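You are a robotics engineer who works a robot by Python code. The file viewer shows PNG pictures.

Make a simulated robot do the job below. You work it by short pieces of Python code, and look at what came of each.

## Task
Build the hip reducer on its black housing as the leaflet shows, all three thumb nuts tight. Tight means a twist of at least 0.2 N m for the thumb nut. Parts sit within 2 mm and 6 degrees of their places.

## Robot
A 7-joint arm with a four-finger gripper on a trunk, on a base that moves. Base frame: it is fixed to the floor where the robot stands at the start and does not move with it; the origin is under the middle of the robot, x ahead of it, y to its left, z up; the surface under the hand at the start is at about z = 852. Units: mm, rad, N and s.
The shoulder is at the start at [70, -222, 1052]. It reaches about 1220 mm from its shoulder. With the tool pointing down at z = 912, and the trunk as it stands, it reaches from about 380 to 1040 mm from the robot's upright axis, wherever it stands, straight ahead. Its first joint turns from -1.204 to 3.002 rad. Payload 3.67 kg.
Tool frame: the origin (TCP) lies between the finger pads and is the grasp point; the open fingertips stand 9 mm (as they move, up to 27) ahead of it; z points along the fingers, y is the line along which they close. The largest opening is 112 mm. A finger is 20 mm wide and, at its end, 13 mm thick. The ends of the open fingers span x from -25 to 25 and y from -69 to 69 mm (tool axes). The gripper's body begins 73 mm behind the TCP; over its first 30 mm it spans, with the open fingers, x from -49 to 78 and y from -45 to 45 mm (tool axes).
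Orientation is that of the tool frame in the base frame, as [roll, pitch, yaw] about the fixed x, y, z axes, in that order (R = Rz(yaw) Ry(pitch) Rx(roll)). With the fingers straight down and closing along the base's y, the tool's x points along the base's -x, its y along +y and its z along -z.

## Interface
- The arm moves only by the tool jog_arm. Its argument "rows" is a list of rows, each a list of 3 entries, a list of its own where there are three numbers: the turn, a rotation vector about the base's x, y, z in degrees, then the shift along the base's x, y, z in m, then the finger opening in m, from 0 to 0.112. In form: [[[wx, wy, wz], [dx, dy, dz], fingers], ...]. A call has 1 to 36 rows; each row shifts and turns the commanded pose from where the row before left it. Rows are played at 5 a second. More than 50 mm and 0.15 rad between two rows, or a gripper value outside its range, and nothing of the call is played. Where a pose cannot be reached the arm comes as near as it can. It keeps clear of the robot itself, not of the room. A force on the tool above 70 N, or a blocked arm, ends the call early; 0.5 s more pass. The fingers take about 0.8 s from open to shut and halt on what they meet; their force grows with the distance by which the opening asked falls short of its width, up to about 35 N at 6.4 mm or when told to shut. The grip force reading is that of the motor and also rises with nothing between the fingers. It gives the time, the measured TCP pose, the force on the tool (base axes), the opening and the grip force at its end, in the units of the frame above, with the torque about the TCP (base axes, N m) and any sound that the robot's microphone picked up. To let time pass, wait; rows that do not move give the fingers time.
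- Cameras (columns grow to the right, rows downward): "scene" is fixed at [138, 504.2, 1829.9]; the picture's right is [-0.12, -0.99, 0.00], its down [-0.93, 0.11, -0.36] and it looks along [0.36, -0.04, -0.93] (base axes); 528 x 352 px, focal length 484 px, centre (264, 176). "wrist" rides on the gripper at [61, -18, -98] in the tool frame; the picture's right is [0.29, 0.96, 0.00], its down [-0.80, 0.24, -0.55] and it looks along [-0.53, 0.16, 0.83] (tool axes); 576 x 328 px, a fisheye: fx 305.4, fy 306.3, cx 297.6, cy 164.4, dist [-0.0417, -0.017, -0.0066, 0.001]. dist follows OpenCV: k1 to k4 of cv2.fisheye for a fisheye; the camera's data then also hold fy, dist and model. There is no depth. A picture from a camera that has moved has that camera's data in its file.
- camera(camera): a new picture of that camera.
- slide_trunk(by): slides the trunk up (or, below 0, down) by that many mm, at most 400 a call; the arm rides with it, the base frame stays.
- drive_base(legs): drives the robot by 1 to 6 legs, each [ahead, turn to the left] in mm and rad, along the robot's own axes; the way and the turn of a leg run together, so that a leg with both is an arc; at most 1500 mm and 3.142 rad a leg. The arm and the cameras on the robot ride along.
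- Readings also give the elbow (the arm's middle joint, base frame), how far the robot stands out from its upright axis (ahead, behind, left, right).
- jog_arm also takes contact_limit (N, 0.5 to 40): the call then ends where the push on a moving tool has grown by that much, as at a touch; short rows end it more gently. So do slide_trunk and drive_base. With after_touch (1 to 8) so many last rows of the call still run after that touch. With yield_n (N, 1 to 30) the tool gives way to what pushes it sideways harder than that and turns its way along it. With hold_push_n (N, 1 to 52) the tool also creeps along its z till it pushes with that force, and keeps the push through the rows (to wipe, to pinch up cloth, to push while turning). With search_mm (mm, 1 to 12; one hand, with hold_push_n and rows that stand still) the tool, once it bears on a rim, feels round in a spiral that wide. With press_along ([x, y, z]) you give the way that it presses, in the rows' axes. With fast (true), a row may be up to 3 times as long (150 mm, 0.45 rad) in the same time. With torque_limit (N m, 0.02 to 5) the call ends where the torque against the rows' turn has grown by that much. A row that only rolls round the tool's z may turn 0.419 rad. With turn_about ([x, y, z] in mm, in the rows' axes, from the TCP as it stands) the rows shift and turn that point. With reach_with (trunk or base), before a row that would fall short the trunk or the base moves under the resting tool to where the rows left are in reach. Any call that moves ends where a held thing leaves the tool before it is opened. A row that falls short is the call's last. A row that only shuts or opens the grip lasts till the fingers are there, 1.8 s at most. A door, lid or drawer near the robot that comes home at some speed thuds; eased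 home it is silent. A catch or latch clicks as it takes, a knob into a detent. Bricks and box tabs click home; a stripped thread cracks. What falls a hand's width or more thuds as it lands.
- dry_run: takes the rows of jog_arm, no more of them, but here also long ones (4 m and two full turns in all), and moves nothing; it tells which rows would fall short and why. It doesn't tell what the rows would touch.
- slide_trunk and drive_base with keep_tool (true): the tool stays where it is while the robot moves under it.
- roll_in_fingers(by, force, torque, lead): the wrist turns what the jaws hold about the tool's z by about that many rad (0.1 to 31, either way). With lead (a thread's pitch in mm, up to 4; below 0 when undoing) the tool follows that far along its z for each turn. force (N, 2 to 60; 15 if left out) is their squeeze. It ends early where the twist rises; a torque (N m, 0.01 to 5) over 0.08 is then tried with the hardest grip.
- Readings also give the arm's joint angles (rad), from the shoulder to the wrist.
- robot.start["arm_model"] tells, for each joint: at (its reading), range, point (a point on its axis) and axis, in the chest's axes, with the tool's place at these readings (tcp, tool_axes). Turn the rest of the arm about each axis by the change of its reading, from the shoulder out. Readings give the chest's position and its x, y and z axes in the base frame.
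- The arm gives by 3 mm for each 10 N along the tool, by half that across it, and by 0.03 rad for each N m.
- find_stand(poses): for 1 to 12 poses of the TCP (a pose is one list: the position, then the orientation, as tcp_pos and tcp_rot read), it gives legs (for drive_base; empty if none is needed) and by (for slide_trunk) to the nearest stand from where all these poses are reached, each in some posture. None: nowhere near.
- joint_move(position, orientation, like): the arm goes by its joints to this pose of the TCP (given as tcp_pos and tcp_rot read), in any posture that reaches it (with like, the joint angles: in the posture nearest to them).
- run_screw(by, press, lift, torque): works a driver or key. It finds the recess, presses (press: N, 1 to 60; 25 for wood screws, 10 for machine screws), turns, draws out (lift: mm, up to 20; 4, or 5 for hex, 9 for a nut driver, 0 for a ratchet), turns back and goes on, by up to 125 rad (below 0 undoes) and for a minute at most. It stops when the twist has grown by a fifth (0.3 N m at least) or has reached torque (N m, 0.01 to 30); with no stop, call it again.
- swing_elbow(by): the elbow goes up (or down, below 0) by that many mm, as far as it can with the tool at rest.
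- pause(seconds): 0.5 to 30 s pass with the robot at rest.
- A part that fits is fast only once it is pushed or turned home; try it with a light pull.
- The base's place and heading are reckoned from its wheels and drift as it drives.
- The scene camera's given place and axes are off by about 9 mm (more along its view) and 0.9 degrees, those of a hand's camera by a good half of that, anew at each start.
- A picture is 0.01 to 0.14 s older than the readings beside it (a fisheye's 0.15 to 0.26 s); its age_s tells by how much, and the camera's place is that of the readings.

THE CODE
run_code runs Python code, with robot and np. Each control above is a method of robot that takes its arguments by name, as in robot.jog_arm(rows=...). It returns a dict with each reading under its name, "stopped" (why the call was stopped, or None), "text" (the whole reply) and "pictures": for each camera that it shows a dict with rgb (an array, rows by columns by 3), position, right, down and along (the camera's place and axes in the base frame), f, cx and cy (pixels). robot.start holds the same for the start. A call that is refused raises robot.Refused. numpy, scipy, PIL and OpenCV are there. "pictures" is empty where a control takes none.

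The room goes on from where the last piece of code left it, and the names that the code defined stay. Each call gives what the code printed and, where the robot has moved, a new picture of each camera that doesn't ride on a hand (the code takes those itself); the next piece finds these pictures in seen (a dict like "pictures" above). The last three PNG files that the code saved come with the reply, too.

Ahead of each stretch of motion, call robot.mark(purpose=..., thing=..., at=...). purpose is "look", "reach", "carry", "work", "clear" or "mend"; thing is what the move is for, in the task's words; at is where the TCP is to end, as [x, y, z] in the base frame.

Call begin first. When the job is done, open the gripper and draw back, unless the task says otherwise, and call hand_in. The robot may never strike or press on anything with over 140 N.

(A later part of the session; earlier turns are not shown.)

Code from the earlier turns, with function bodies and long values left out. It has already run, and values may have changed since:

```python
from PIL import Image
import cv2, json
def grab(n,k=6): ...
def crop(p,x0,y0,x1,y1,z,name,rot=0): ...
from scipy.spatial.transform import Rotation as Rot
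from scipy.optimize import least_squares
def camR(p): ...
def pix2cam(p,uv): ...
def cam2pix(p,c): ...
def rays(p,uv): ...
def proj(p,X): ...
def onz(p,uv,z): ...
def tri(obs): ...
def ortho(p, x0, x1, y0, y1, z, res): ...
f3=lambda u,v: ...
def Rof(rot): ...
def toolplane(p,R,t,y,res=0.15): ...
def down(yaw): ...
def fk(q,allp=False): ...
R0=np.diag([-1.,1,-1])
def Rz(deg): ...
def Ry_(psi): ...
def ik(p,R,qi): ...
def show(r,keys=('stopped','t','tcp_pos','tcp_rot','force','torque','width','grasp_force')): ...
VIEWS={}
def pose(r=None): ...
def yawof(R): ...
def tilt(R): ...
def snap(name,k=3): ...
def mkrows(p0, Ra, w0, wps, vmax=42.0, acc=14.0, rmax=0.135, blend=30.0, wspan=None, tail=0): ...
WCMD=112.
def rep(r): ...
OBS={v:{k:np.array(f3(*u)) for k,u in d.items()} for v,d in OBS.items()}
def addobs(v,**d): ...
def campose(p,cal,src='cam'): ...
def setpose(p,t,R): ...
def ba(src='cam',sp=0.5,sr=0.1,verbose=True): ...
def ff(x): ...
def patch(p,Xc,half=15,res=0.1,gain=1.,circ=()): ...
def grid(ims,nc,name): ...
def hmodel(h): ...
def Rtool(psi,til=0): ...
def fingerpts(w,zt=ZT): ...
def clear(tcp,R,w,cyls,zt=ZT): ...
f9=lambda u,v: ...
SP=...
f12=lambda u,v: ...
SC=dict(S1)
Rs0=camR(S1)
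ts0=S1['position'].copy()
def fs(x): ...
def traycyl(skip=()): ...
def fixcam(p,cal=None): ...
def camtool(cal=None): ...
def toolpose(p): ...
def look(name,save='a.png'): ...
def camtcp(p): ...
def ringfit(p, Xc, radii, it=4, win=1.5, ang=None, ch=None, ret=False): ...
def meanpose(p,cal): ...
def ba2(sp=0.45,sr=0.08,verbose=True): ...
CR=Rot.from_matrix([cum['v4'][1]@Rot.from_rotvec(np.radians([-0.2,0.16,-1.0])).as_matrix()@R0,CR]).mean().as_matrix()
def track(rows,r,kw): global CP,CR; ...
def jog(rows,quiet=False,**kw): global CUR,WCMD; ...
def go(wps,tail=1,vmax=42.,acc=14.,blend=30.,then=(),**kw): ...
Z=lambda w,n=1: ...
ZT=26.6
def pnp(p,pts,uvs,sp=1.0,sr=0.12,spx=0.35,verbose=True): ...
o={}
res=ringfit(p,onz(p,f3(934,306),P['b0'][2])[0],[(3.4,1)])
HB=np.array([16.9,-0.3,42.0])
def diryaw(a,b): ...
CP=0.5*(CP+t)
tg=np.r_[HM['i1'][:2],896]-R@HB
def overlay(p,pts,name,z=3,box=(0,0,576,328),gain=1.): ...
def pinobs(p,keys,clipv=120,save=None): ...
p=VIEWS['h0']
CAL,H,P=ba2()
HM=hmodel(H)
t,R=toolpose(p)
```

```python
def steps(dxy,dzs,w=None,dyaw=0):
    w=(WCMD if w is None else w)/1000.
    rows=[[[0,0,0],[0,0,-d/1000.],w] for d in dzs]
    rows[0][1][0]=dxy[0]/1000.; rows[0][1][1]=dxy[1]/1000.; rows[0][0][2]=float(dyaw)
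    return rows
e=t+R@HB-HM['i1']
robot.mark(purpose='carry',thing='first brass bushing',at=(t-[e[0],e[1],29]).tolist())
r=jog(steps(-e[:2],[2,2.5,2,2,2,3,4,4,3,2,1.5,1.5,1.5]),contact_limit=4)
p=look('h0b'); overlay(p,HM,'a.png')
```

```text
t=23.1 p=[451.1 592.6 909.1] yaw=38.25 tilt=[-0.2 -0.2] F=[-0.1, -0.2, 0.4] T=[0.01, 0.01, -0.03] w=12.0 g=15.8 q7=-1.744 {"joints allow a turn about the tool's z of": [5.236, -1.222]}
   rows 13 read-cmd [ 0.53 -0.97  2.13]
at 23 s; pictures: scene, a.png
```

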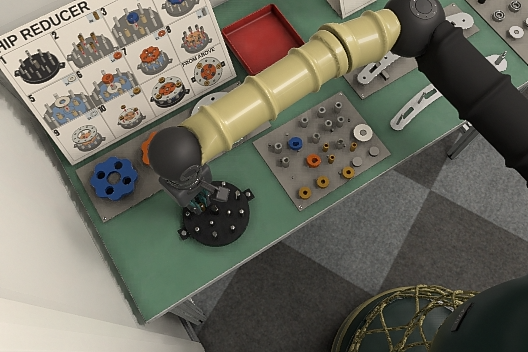

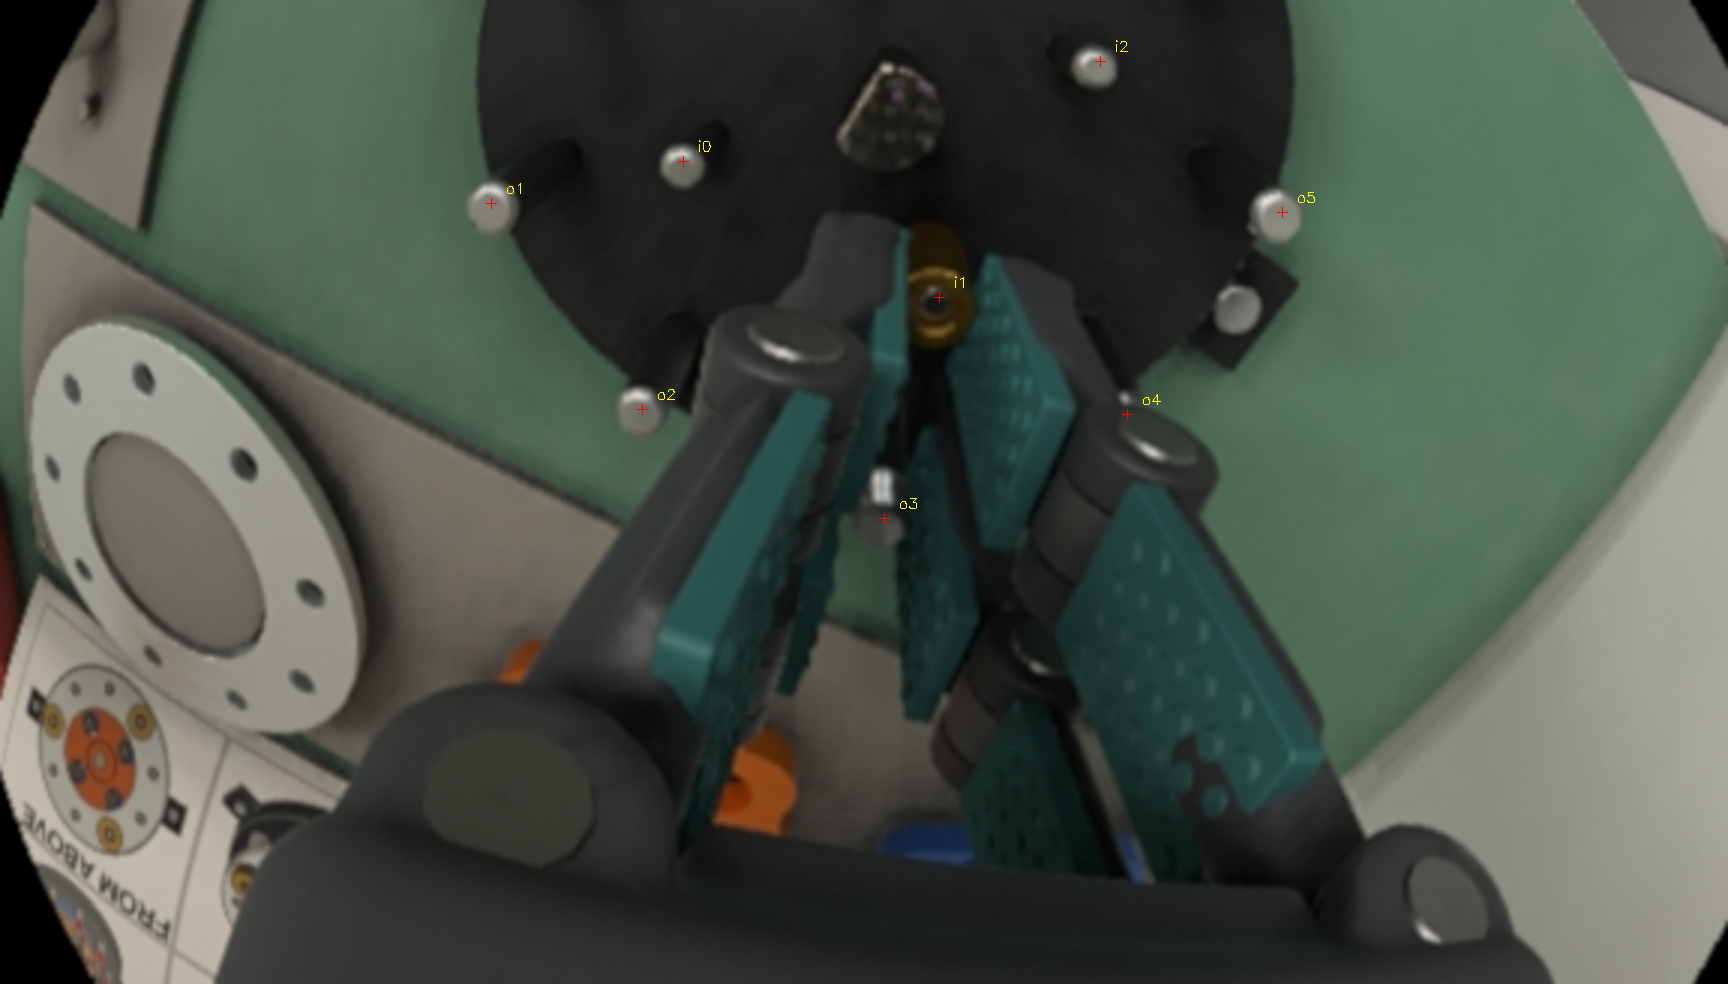

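```python
oo=pinobs(p,['i0','i2','o1','o2','o5']); pnp(p,[HM[k] for k in oo],list(oo.values())); t,R=toolpose(p); print(t,CP,t+R@HB-HM['i1'])
r=jog(steps([0,0],[1,1,1,1,1]),contact_limit=3)
p=look('h0c'); oo=pinobs(p,['i0','i2','o1','o2','o5']); pnp(p,[HM[k] for k in oo],list(oo.values())); t,R=toolpose(p); print(t,CP,t+R@HB-HM['i1'],t+R@HB)
print(r['text'])
```

```text
i0 [0.58 0.43] (array([3.04]), 0.04, 60);   i2 [1.2 0.3] (array([2.95]), 0.07, 60);   o1 [0.4  0.47] (array([3.75]), 0.1, 60);   o2 [ 0.84 -0.08] (array([3.48]), 0.14, 60);   o5 [1.21 0.04] (array([3.99]), 0.15, 60);
pnp [-0.92 -0.37  0.91 -0.04  0.02  0.08] res [-0.3, 0.0, 0.1, -0.2, -0.2, 0.0, 0.8, -0.0, -0.1, 0.1]
[450.18 592.48 910.52] [450.65 593.42 907.29] [ -0.12  -0.5  -19.16]
t=24.2 p=[451.  592.8 908.4] yaw=38.25 tilt=[-0.28 -0.11] F=[-1.5, -0.3, 1.3] T=[-0.01, 0.06, -0.05] w=12.0 g=15.6 q7=-1.744 {'stopped': "stopped in row 3: the force on the tool changed by as much as was asked; the commanded pose now lies on the row's line, as far along as the tool got", "joints allow a turn about the tool's z of": [5.236, -1.222], 'stopped in row 3': "the force on the tool changed by as much as was asked; the commanded pose now lies on the row's line, as far along as the tool got"}
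   (resync) [ 0.35 -0.62  6.11] [-0.03  0.21 -0.07]
   rows 5 read-cmd [ 0.35 -0.62  6.11]
   i0 [0.63 0.9 ] (array([2.98]), 0.05, 60);   i2 [0.83 0.83] (array([2.96]), 0.05, 60);   o1 [0.5  0.96] (array([3.82]), 0.08, 60);   o2 [0.56 0.49] (array([3.44]), 0.18, 60);   o5 [0.52 0.74] (array([3.82]), 0.19, 60);
pnp [-0.69 -0.75  0.27 -0.04 -0.01 -0.  ] res [-0.0, -0.2, 0.2, -0.2, -0.2, -0.2, 0.5, 0.4, -0.4, 0.2]
[450.35 592.47 908.46] [451.  592.8 908.4] [ -0.    -0.49 -21.22] [437.1  581.64 866.54]
t: 24.2
tcp_pos: [451.0, 592.8, 908.4]
tcp_rot: [3.14, -0.005, -2.474]
force: [-1.5, -0.3, 1.3]
torque: [-0.01, 0.06, -0.05]
width: 12.0
grasp_force: 15.6
joint angles: [1.702, 0.29, 1.552, 1.595, 1.7, 1.587, -1.744]
elbow: [649.7, 151.5, 1119.0]
joints allow a turn about the tool's z of: [5.236, -1.222]
trunk travel left (down, up): [-500.0, 340.0]
robot x, y, heading: [-1.8, -0.9, 0.763]
stands out: [787.0, 280.0, 300.0, 408.0]
chest position: [0.2, -0.8, 1051.8]
chest axes: [[0.7236, 0.6903, -0.0001], [-0.6903, 0.7236, 0.0002], [0.0002, 0.0, 1.0]]
stopped in row 3: the force on the tool changed by as much as was asked; the commanded pose now lies on the row's line, as far along as the tool got
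at 24 s; pictures: scene, a.png
```

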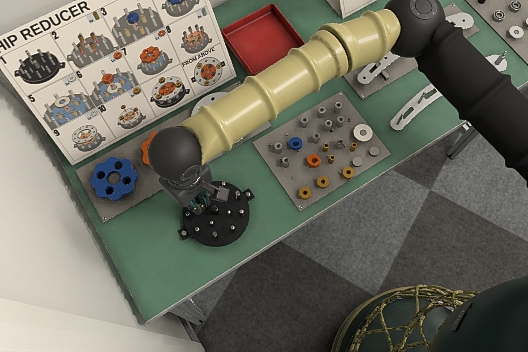

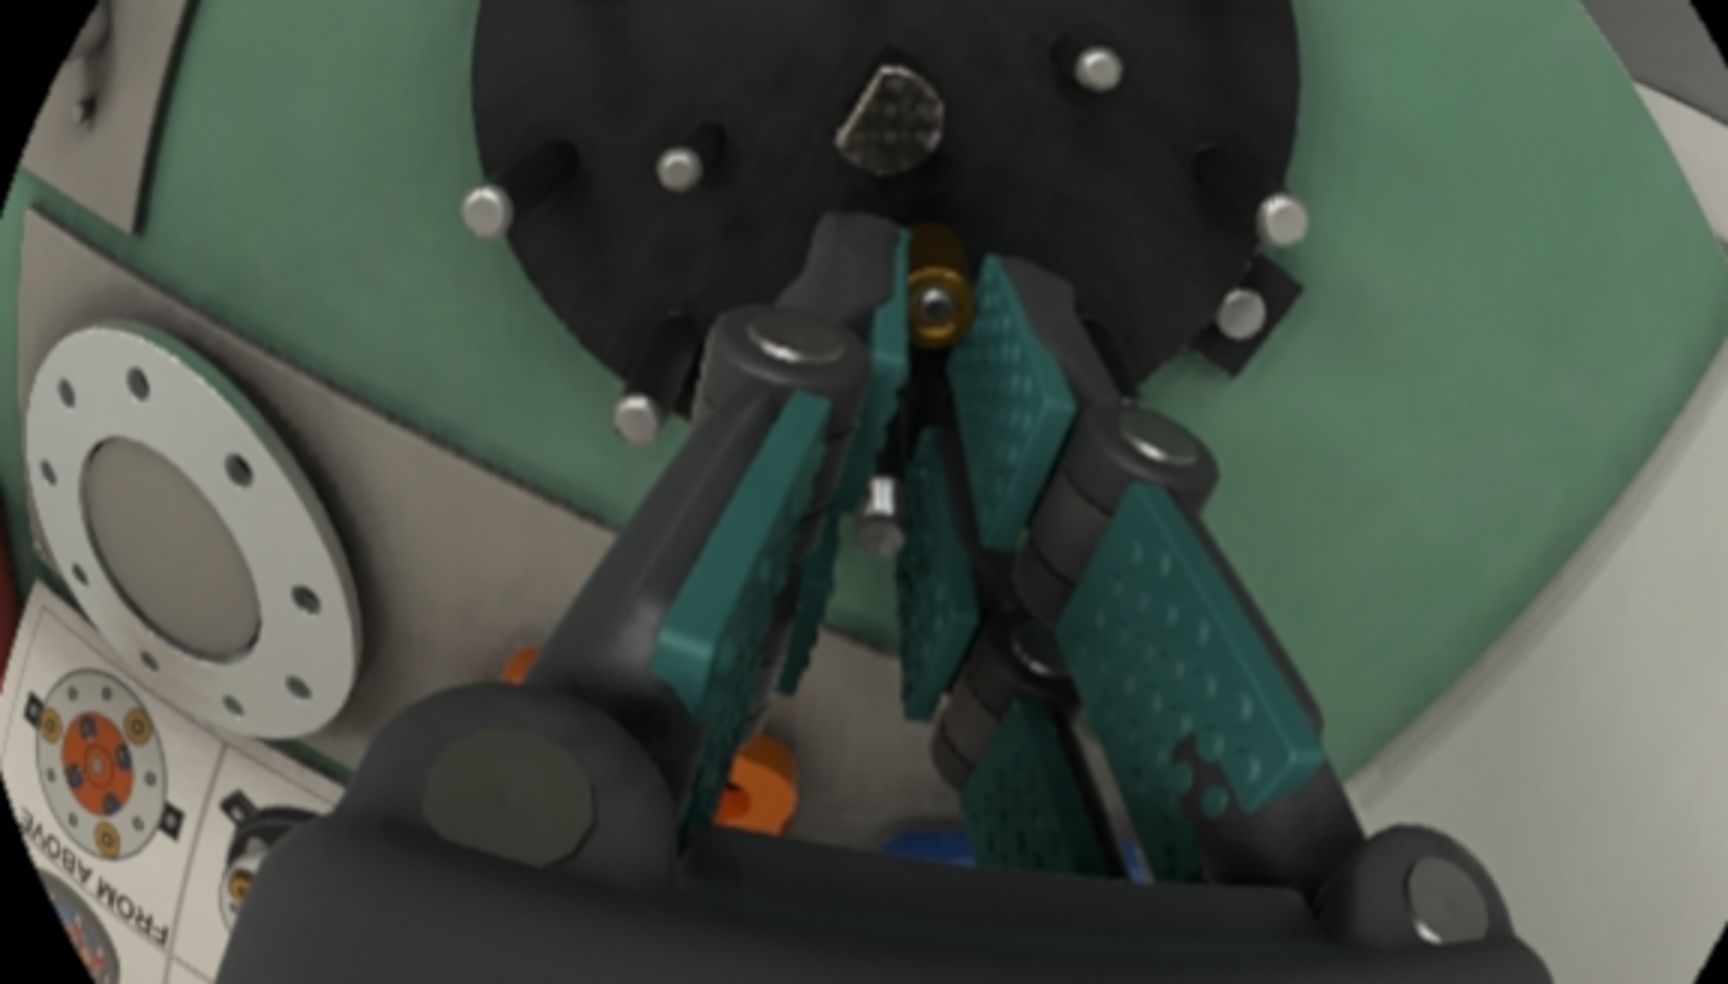

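```python
ks=[k for k in SP if k in P]
rr=least_squares(fs,np.zeros(6),loss='soft_l1'); setpose(SC,ts0+rr.x[:3],Rot.from_rotvec(np.radians(rr.x[3:])).as_matrix()@Rs0)
ZP=dict(b=878.0,r=879.8,n=869.5,o=866,w=866,p=863)
TP={k:onz(SC,SP[k],866 if k=='bc' else ZP[k[0]])[0] for k in SP if k[0] in 'brnwp' or k=='oc'}
for k in TP:
    if k in P: TP[k][:2]=P[k][:2]
GONE=['b0']
def scan(k,w,x,tipz,rng=range(-180,116,5),extra=()):
    res=[]
    for psi in rng:
        R=Rtool(psi); tcp=np.r_[TP[k][:2],tipz]-R@[x,0,ZT]; c=clear(tcp,R,w,traycyl(GONE+[k]+list(extra)))
        if c[0]>0.5: res.append(f"{psi}:{c[0]:.1f}{c[1]}")
    print(k,' '.join(res))
scan('b1',19,17,871.5); scan('b3',19,17,871.5,extra=['b1']); scan('b2',19,17,871.5,extra=['b1','b3'])
R=Rtool(20); tg=np.r_[TP['b1'][:2],887]-R@[17,0,ZT]
robot.mark(purpose='clear',thing='first brass bushing',at=(CP+[0,0,36]).tolist())
r=jog(Z(17,1),quiet=True)
robot.mark(purpose='reach',thing='second brass bushing',at=(tg-[0,0,16]).tolist())
r=go([(CP+[0,0,48],CR,None),(tg+[0,0,36],R,20),(tg,R,20)],blend=[20,30],acc=11,tail=2)
p=look('p1'); overlay(p,TP,'a.png')
```

```text
b1 -180:2.1n1 -175:2.1n1 -170:2.1n2 -165:2.1n2 -160:2.1n2 -155:2.1n2 -150:2.1n2 -145:2.1n2 -140:2.1n2 -135:2.1n2 -130:2.1n2 -125:2.1n2 -120:2.1n2 -115:2.1n2 -110:2.1n2 -105:1.1b2 15:2.1r6 95:0.8b2 100:1.1b2 105:1.1b2 110:0.9b2
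b3 -170:1.1r6 -165:2.8r6 -160:4.7r6 -155:5.6wa -150:5.6wa -145:5.6wa -140:5.6wa -135:5.6wa -130:5.6wa -125:5.6wa -120:5.6wa -115:5.6wa -110:5.6wa -105:5.6wa -100:5.6wa -95:5.6wa -90:5.6wa -85:5.6wa -80:5.6wa -75:5.6wa -70:5.6wa -65:4.9r6 -60:3.0r6 -55:1.3r6
b2 -180:1.4r6 -175:1.6r6 -170:1.6r6 -165:1.3r6 -160:0.8r6 35:1.1r6
t=27.9 p=[522.3 301.6 912.5] yaw=19.97 tilt=[-0.12  0.17] F=[0.2, -0.1, -0.3] T=[0.02, -0.03, 0.04] w=20.5 g=0.1 q7=-1.421 {'mean force': [0.25, -0.04, 0.4], "joints allow a turn about the tool's z of": [4.363, -1.571]}
   rows 15 read-cmd [-0.95  0.9  -1.1 ]
at 28 s; pictures: scene, a.png
```

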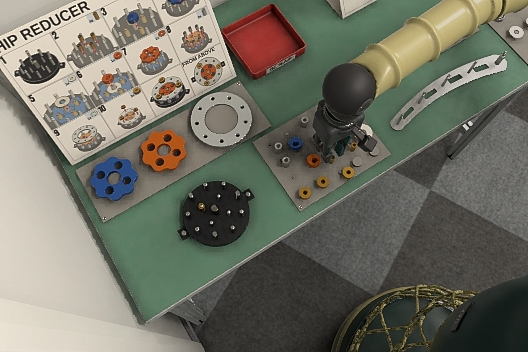

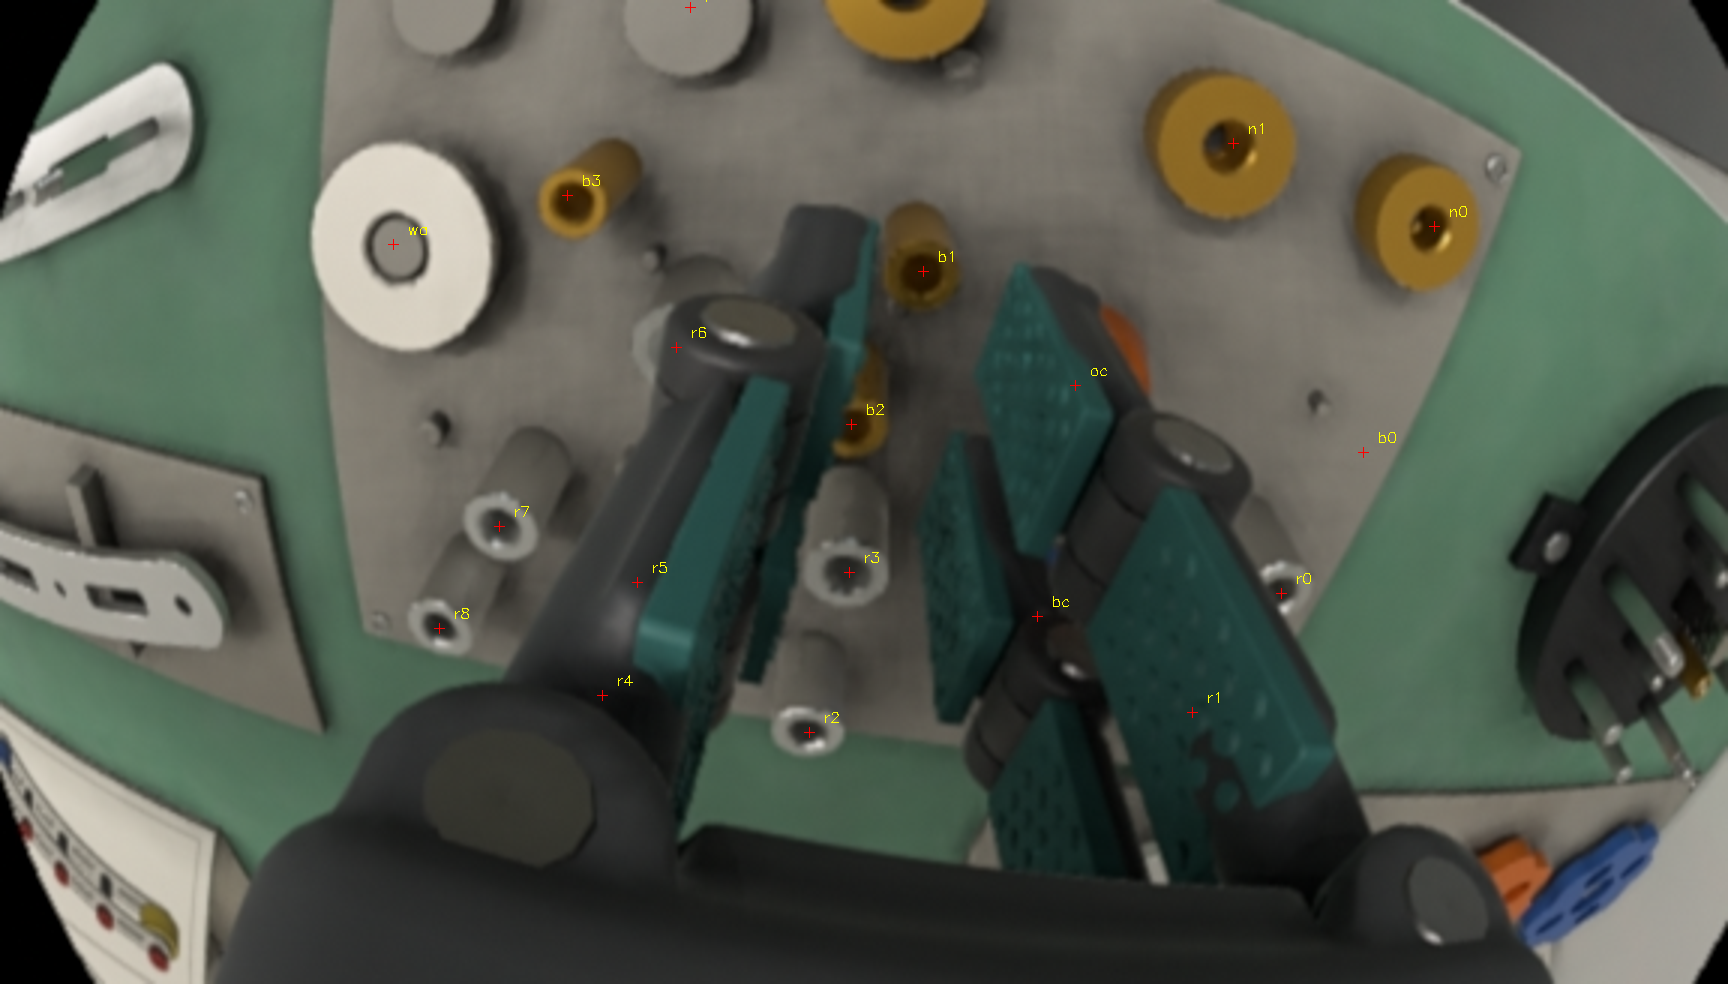

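```python
p=VIEWS['p1']; o={}
for k,g,rad in (('n0',(1431,229),4.6),('n1',(1229,147),4.6),('b1',(921,273),3.4),('b3',(573,202),3.4),('r3',(845,571),4.4),('r7',(500,527),4.4),('r8',(439,627),4.4),('r2',(808,731),4.4)):
    res=ringfit(p,onz(p,f3(*g),TP[k][2])[0],[(rad,1)]); o[k]=proj(p,res[0])[0]; print(k,res[0]-TP[k],res[1:])
res=ringfit(p,onz(p,f3(400,247),866)[0],[(20.5,-1)],win=2.5); print('wa',res); o['wa']=proj(p,res[0])[0]
o['ts0']=np.array(f3(1496,166)); o['e1']=np.array(f3(1555,546))
OBS['p1']=o
CAL,H,P=ba2(); HM=hmodel(H)
ks=[k for k in SP if k in P]
rr=least_squares(fs,np.zeros(6),loss='soft_l1'); setpose(SC,ts0+rr.x[:3],Rot.from_rotvec(np.radians(rr.x[3:])).as_matrix()@Rs0)
for k in o:
    if k in TP:
        print(k,tri([(p,o[k]),(SC,SP[k])]),onz(p,o[k],TP[k][2])[0],TP[k],P.get(k,''))
print(toolpose(p)[0],CP)
```

```text
n0 [ 1.37 -1.03  0.  ] (array([4.35]), 0.14, 60)
n1 [ 1.   -0.09  0.  ] (array([4.79]), 0.12, 60)
b1 [0.39 0.01 0.  ] (array([3.27]), 0.08, 60)
b3 [0.59 1.44 0.  ] (array([3.58]), 0.09, 60)
r3 [ 0.67 -0.14  0.  ] (array([4.47]), 0.15, 60)
r7 [0.13 0.25 0.  ] (array([4.25]), 0.07, 60)
r8 [-0.64 -0.15  0.  ] (array([3.91]), 0.12, 60)
r2 [-0.09 -0.81  0.  ] (array([3.84]), 0.11, 60)
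wa (array([560.34, 214.26, 866.  ]), array([20.72]), 0.05, 60)
cost 61.3 cal [-0.26 -2.77 -2.27 -0.57  0.17 -0.05 26.85  0.24  0.4 ] sd [0.35 0.33 0.44 0.1  0.11 0.1  0.46 0.12 0.19]
H [426.68 555.06 -65.99  54.93  29.   895.48 903.76 887.64] [0.33 0.41 0.12 0.17 0.13 0.66 0.67 0.71]
fing [ 2.3 -0.5 -1.2 -0.   1.9  0.7 -0.6 -0.3 -0.2 -0.4  0.1  0.4 -0.  -0.3 -0.3  1.2 -0.5 -0.   0.5 -0.2  0.4 -0.1  0.4  0.1 -0.3  0.9]
  v1 [-0.15  0.15  0.62  0.02  0.   -0.03] {'o3': [0.2, 0.7]}
  v2 [-0.09 -0.48 -0.26 -0.04  0.01  0.01] {'bc': [0.2, 0.7]}
  v3 [ 0.32 -0.49 -0.28 -0.01 -0.02 -0.02] {'b0': [0.6, -0.8], 'e1': [-0.0, 0.8]}
  v4 [ 0.15  0.4  -0.54 -0.02 -0.03 -0.04] {'b0': [-1.1, 0.9], 'e1': [-1.2, -0.4]}
  h0 [ 0.33 -0.3   0.08 -0.02 -0.04  0.02] {}
  g0 [-0.17  0.63  0.22  0.04  0.01  0.02] {}
  p1 [-0.37  0.11  0.18  0.02  0.04  0.05] {}
n0 (array([440.65, 364.86, 868.62]), [array([ 0. , -0.1]), array([-0., -0.])]) [440.9  364.27 869.5 ] [440.39 365.   869.5 ] [440.61 364.75 869.02]
n1 (array([459.07, 323.22, 869.61]), [array([ 0. , -0.4]), array([-0.1, -0.1])]) [459.23 323.4  869.5 ] [458.93 323.3  869.5 ] [459.33 323.18 869.74]
b1 (array([507.04, 294.87, 878.97]), [array([-0.1,  0.3]), array([0. , 0.1])]) [507.17 295.08 878.  ] [507.28 294.88 878.  ] 
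b3 (array([523.62, 244.65, 890.4 ]), [array([-0.2,  0.2]), array([0. , 0.1])]) [528.69 243.02 878.  ] [528.45 241.49 878.  ] 
r3 (array([560.97, 319.05, 880.24]), [array([-0.1,  0.1]), array([-0.,  0.])]) [561.18 319.25 879.8 ] [560.96 319.05 879.8 ] 
r7 (array([592.56, 258.9 , 879.82]), [array([-0.6,  0.1]), array([-0.1,  0.1])]) [592.26 259.21 879.8 ] [592.44 258.68 879.8 ] 
r8 (array([628.98, 256.49, 878.36]), [array([-0.5, -0. ]), array([-0.1,  0.1])]) [627.07 256.83 879.8 ] [628.01 256.63 879.8 ] 
r2 (array([602.93, 337.3 , 879.49]), [array([-0.3,  0.2]), array([-0. ,  0.1])]) [602.35 337.18 879.8 ] [602.9  337.56 879.8 ] [603.07 337.59 879.08]
wa (array([559.94, 213.78, 866.23]), [array([-0.9, -0.5]), array([-0.3,  0. ])]) [560.06 214.4  866.  ] [559.65 213.23 866.  ] 
[522.04 301.81 912.79] [523.11 300.83 913.44]
at 28 s; pictures: none, as the robot has not moved
```

```python
ims=[]
for k in ('b3','b1'):
    X_=onz(p,o[k],878)[0]
    ims+= [patch(p,X_,20,.1,1.4,(6,3.4)),patch(p,np.r_[X_[:2],856.5],20,.1,1.4,(6,))]
    ims+= [patch(SC,X_,20,.1,1.4,(6,3.4)),patch(SC,np.r_[X_[:2],856.5],20,.1,1.4,(6,))]
grid(ims,4,'a.png')
```

```text
at 28 s; pictures: a.png
```

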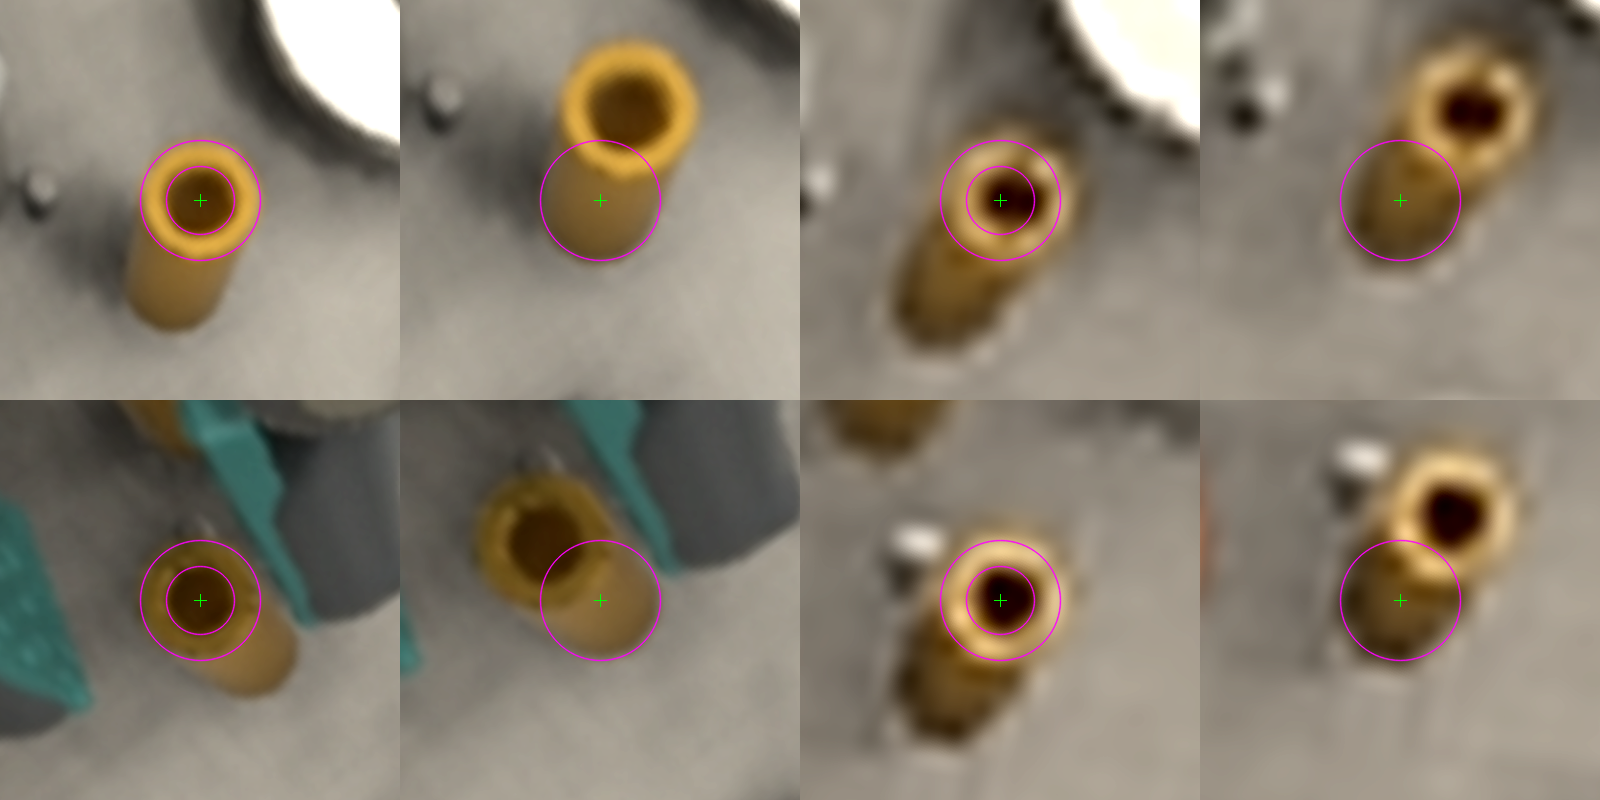

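```python
for k in ('b1','b3','r3','r7','wa'): TP[k]=onz(p,o[k],TP[k][2])[0]
for k in TP:
    if k in P and k not in('oc','bc'): TP[k][:2]=P[k][:2]
CP=0.5*(CP+toolpose(p)[0])
def inhand(p,Xw): t,R=toolpose(p); return R.T@(Xw-t)
def pregrasp(k,psi,x,w,thing,via=(),dz=9.):
    R=Rtool(psi); tg=TP[k]+[0,0,dz]-R@[x,0,ZT]
    robot.mark(purpose='reach',thing=thing,at=(tg-[0,0,dz+7]).tolist())
    wps=[(v,Rv,wv) for v,Rv,wv in via]
    return R,tg,wps
R,tg,_=pregrasp('b3',-70,17,20,'second brass bushing')
r=go([((CP+tg)/2+[0,0,14],Rtool(-25),20),(tg,R,20)],acc=14,tail=2)
p=look('p3'); overlay(p,TP,'a.png')
res=ringfit(p,TP['b3'],[(3.4,1)],win=2); print(res,inhand(p,res[0]))
```

```text
t=31.5 p=[533.5 227.4 913.7] yaw=-69.88 tilt=[-0.03 -0.01] F=[0.2, -0.2, -0.4] T=[-0.01, 0.03, 0.0] w=20.5 g=0.0 q7=0.094 {'mean force': [0.09, 0.12, 0.24], "joints allow a turn about the tool's z of": [2.967, -3.142]}
   rows 17 read-cmd [-1.01  0.35  0.1 ]
(array([528.38, 239.99, 878.  ]), array([3.92]), 0.12, 60) [14.81 -0.46 35.47]
at 32 s; pictures: scene, a.png
```

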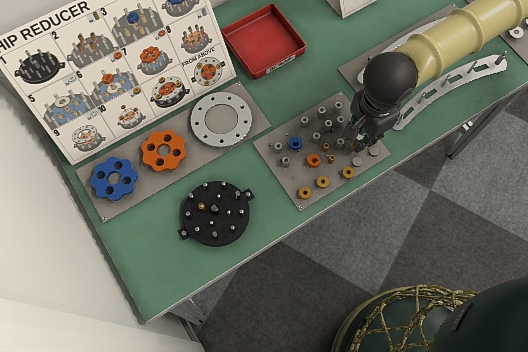

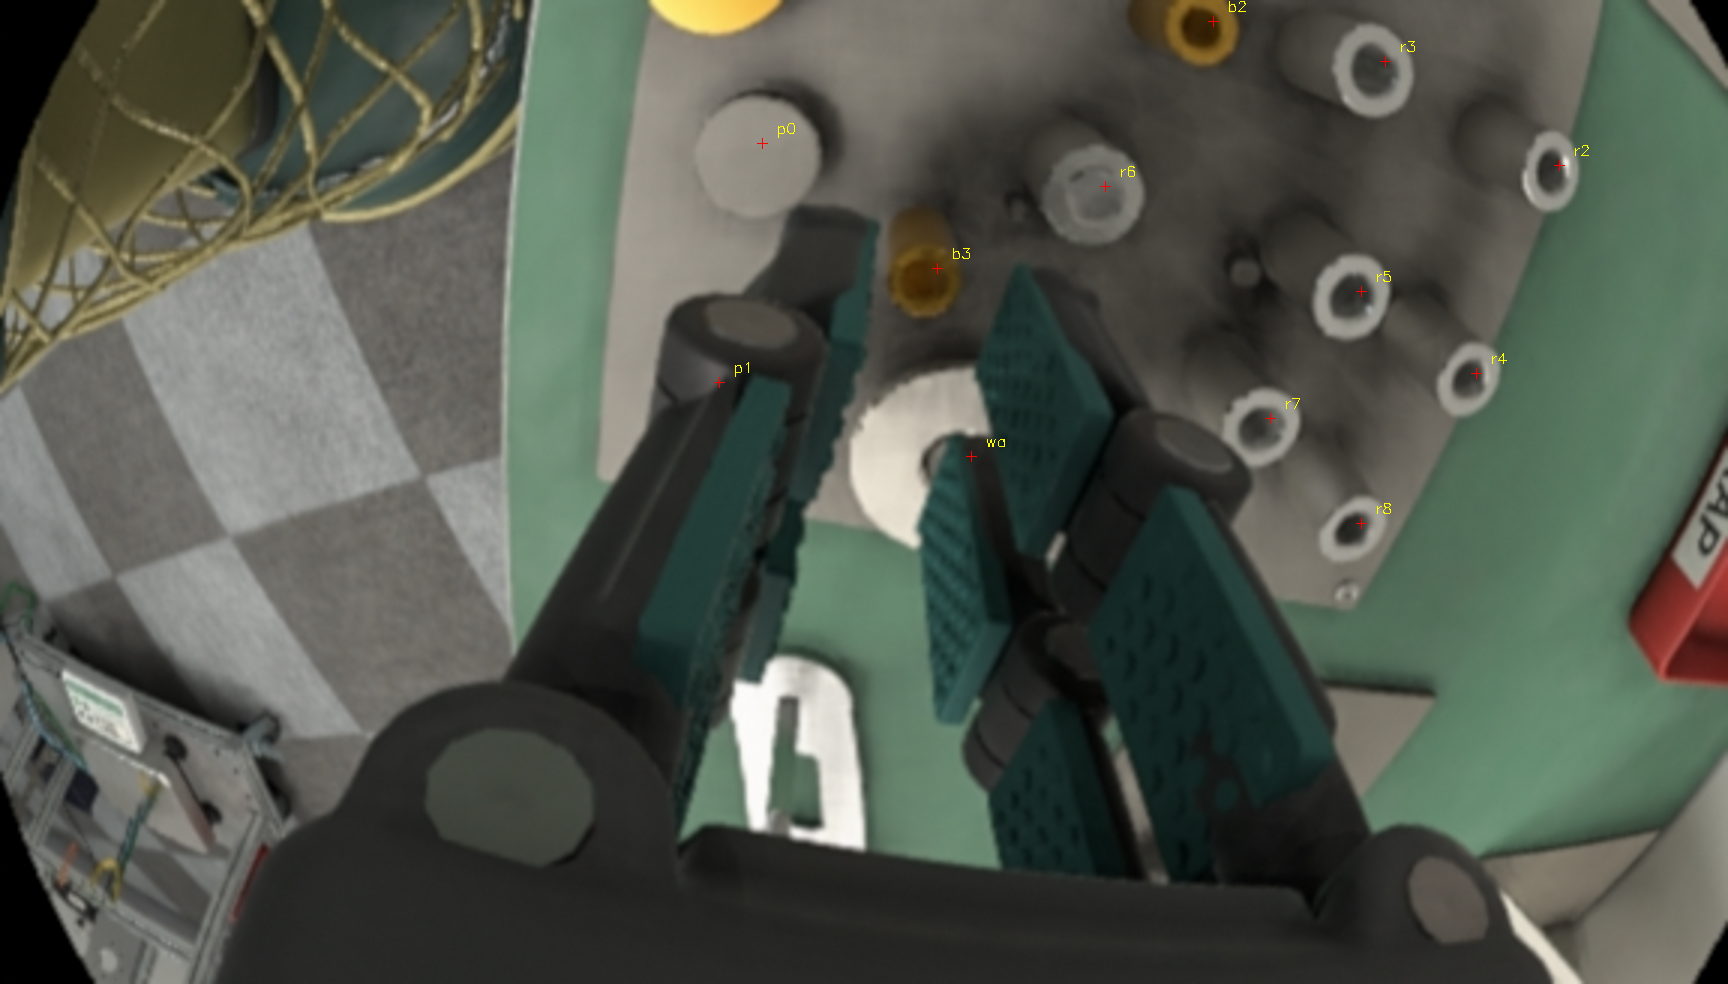

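```python
p=VIEWS['p3']; o={}
for k,g,rad in (('b3',(925,280),(6,-1)),('b2',(1201,27),(3.4,1)),('r3',(1373,70),(4.4,1)),('r7',(1261,427),(4.4,1)),('r8',(1352,528),(4.4,1)),('r2',(1551,171),(4.4,1)),('r5',(1351,296),(4.4,1)),('r4',(1468,378),(4.4,1)),('r6',(1093,193),(8,-1))):
    res=ringfit(p,onz(p,f3(*g),TP[k][2])[0],[rad],ch=[1,0,-1] if k=='b3' else None,win=1.2); o[k]=proj(p,res[0])[0]; print(k,res[0]-TP[k],res[1:])
o['ts2']=np.array(f3(1346,593)); addobs('p1',ts2=(379,621))
OBS['p3']=o
CAL,H,P=ba2(sp=0.6); HM=hmodel(H)
for k in o:
    if k in P: print(k,P[k])
t,R=toolpose(p); b=onz(p,o['b3'],878)[0]; print(t,CP,inhand(p,b))
```

```text
b3 [-0.44 -2.78  0.  ] (array([5.89]), 0.17, 60)
b2 [-0.74 -2.3   0.  ] (array([3.31]), 0.07, 60)
r3 [-0.3  -2.87  0.  ] (array([4.58]), 0.12, 60)
r7 [ 0.24 -2.57  0.  ] (array([4.64]), 0.07, 60)
r8 [-0.66 -2.23  0.  ] (array([4.11]), 0.09, 60)
r2 [-0.61 -2.77  0.  ] (array([4.19]), 0.13, 60)
r5 [-0.57 -2.09  0.  ] (array([4.39]), 0.15, 60)
r4 [-0.44 -2.2   0.  ] (array([4.12]), 0.06, 60)
r6 [-0.48 -2.36  0.  ] (array([7.98]), 0.1, 60)
cost 63.2 cal [-0.1  -2.64 -2.56 -0.52  0.18 -0.02 26.95  0.21  0.49] sd [0.35 0.3  0.46 0.09 0.11 0.1  0.46 0.12 0.2 ]
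H [426.66 554.97 -66.01  54.99  29.04 895.52 903.8  887.65] [0.39 0.47 0.12 0.18 0.13 0.7  0.7  0.75]
fing [ 2.3 -0.3 -1.2  0.1  2.   0.7 -0.5 -0.3 -0.4 -0.4 -0.   0.5 -0.1 -0.3 -0.4  1.2 -0.5  0.   0.5 -0.1  0.4 -0.1  0.5  0.  -0.6  0.9]
  v1 [-0.15  0.19  0.87  0.02 -0.01 -0.03] {'o3': [0.2, 0.7], 'ts0': [0.8, -0.3]}
  v2 [-0.07 -0.53 -0.32 -0.01  0.    0.01] {'bc': [0.2, 0.7]}
  v3 [ 0.29 -0.78 -0.34  0.   -0.   -0.02] {'b0': [0.6, -0.8], 'ts0': [-0.7, -0.3]}
  v4 [ 0.12  0.28 -0.69 -0.04 -0.02 -0.04] {'b0': [-1.1, 0.8], 'e1': [-1.3, -0.5]}
  h0 [ 0.44 -0.3   0.03 -0.01 -0.03  0.02] {}
  g0 [-0.21  0.49  0.13  0.02  0.01  0.02] {}
  p1 [-0.39 -0.34  0.36 -0.01  0.01  0.02] {}
  p3 [-0.01  1.45  0.05  0.05  0.01  0.03] {}
b3 [527.45 242.73 881.06]
r3 [559.29 317.32 882.99]
r7 [592.12 258.46 880.37]
r8 [627.45 256.09 879.84]
r2 [603.25 337.04 879.11]
ts2 [666.97 239.3  855.72]
[533.88 227.81 913.46] [534.36 227.1  913.62] [15.18 -0.46 35.47]
at 32 s; pictures: none, as the robot has not moved
```

```python
def descend_grip(p,b,want,wclose,n=2):
    t,R=toolpose(p); d=R@(inhand(p,b)-np.array(want))
    return go([(CP+d,CR,None)],acc=5,tail=1,then=Z(wclose,n))
r=descend_grip(p,b,[17,-0.3,19.8],8.5)
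def heldbush(p,ztop=20.0):
    t,R=toolpose(p); X0=t+R@[17,-0.3,ztop]
    a0=yawof(R)+180
    res=ringfit(p,X0,[(6,-1,(a0-150,a0-45))],ch=[1,0,-1],win=1.5) if False else ringfit(p,X0,[(3.5,1,(a0-200,a0+30))],ch=[1,0,-.5],win=1.5)
    return res,inhand(p,res[0])
p=look('g1',None); res,hb=heldbush(p); print(res,hb)
print(heldbush(VIEWS['g0']),heldbush(VIEWS['h0']))
def handpatch(p,ztool,x=17,half=12,circ=(6,3.4),gain=1.6,y=-0.3):
    q=dict(p); tc,Rc=camtool(); setpose(q,R0@tc,R0@Rc)
    return patch(q,R0@np.array([x,y,ztool]),half,half/200,gain,circ)
grid([handpatch(VIEWS[v],z) for z in (20,42) for v in ('g0','h0','g1')],3,'a.png')
```

```text
t=33.2 p=[536.6 224.7 897.3] yaw=-69.76 tilt=[0.19 0.07] F=[-0.6, -0.4, 1.0] T=[0.01, 0.02, 0.04] w=12.0 g=14.5 q7=0.091 {'mean force': [-0.02, 0.04, 0.58], "joints allow a turn about the tool's z of": [2.967, -2.967]}
   rows 7 read-cmd [ 1.76 -0.65 -0.64]
(array([529.87, 241.01, 877.79]), array([4.61]), 0.06, 40) [17.87 -0.57 20.  ]
((array([482.75, 382.01, 877.15]), array([3.23]), 0.04, 46), array([17.08, -0.25, 20.  ])) ((array([436.77, 581.16, 918.01]), array([2.96]), 0.04, 46), array([16.76, -0.2 , 20.  ]))
at 33 s; pictures: scene, a.png
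```

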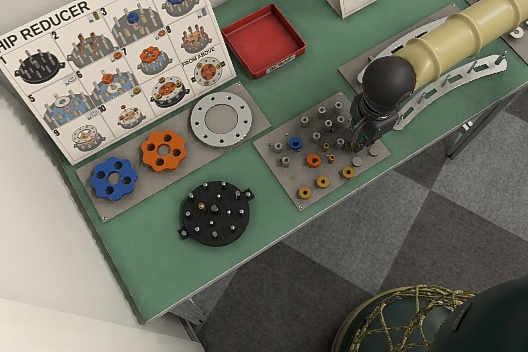

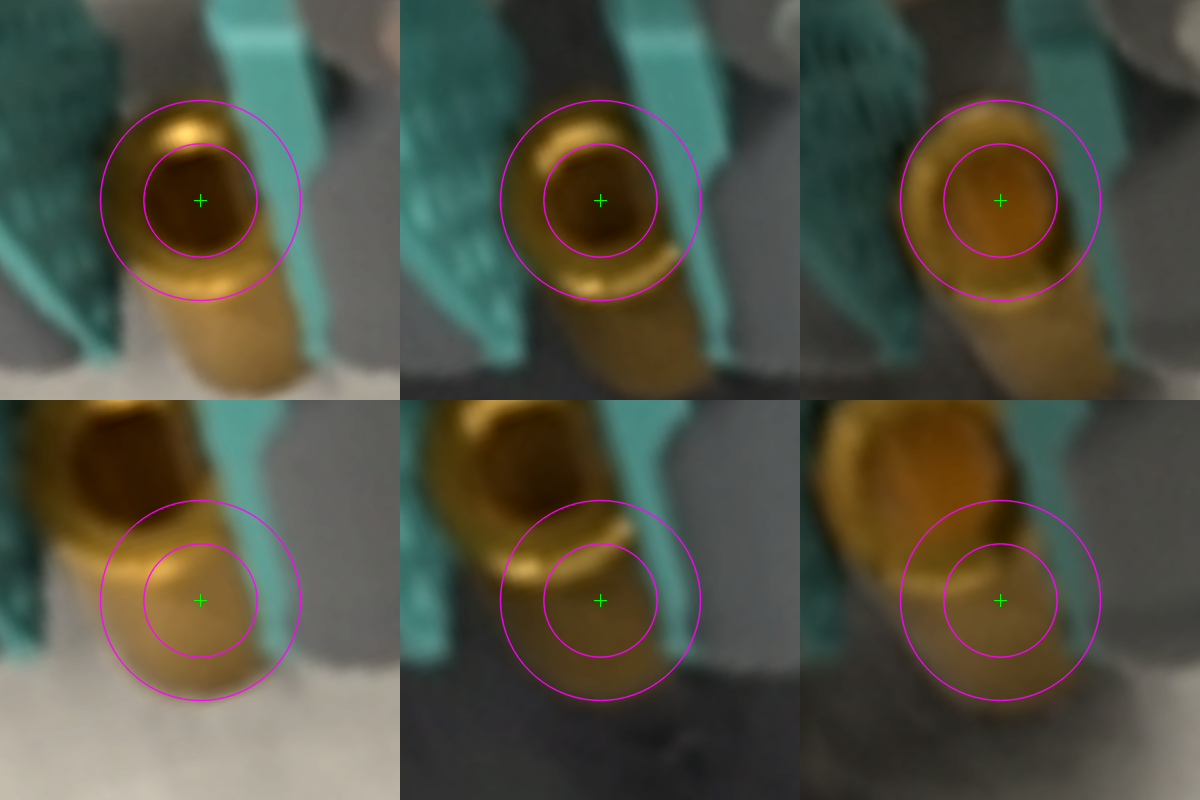

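```python
def visible(p,X_,w=None):
    # crude: is point X hidden by fingers / body or outside the picture
    u=proj(p,X_)[0]
    if not(10<u[0]<566 and 9<u[1]<270): return False
    t,R=toolpose(p); tc,_=camtool(); q=R.T@(X_-t); w=p['width']
    S=tc+np.linspace(0,1,80)[:,None]*(q-tc)
    m=3.5
    hid=(np.abs(S[:,0])<25+m)&(S[:,2]<27+m)&(np.abs(S[:,1])>w/2-m)&(np.abs(S[:,1])<w/2+np.where(S[:,2]>10,13,21)+m)
    return not hid.any()
def locate(p,excl=(),keys=None,save=None):
    keys=keys or [k for k in HM if k not in excl and k not in('o0','o3','o6') and visible(p,HM[k])]
    oo=pinobs(p,keys,save=save); pnp(p,[HM[k] for k in oo],list(oo.values()),sp=1.5); return oo
def carry_bush(pin,psi,thing):
    R=Rtool(psi); tg=np.r_[HM[pin][:2],895]-R@HB
    robot.mark(purpose='carry',thing=thing,at=(tg-[0,0,28]).tolist())
    return go([(CP+[0,0,66],CR,None),(tg+[0,0,24],R,None),(tg,R,None)],acc=11,blend=[35,22],tail=2)
HB=np.array([17.5,-0.3,42.]); GONE.append('b3')
r=carry_bush('i0',diryaw('i0','o1'),'second brass bushing')
p=look('h1',None); oo=locate(p,excl=['i0','i1']); overlay(p,HM,'a.png')
t,R=toolpose(p); e=t+R@HB-HM['i0']; print(e,yawof(R),tilt(R))
grid([handpatch(p,z) for z in (20,42)],2,'b.png')
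```

```text
t=36.3 p=[470.5 536.6 936.1] yaw=-31.60 tilt=[ 0.14 -0.33] F=[0.4, 0.2, -0.6] T=[0.03, 0.01, 0.0] w=12.0 g=14.5 q7=-0.513 {'mean force': [0.29, 0.16, -0.14], "joints allow a turn about the tool's z of": [4.189, -2.443]}
   rows 15 read-cmd [ 1.66  0.94 -0.9 ]
   o8 [0.16 0.48] (array([3.91]), 0.12, 60);   i3 [0.08 0.37] (array([2.97]), 0.08, 60);
pnp [-0.13 -0.3   0.4  -0.01 -0.   -0.01] res [-0.1, -0.0, 0.0, 0.1]
[ 1.3  -0.13  6.95] -31.624597798397563 [ 0.11 -0.32]
at 36 s; pictures: scene, a.png, b.png
```

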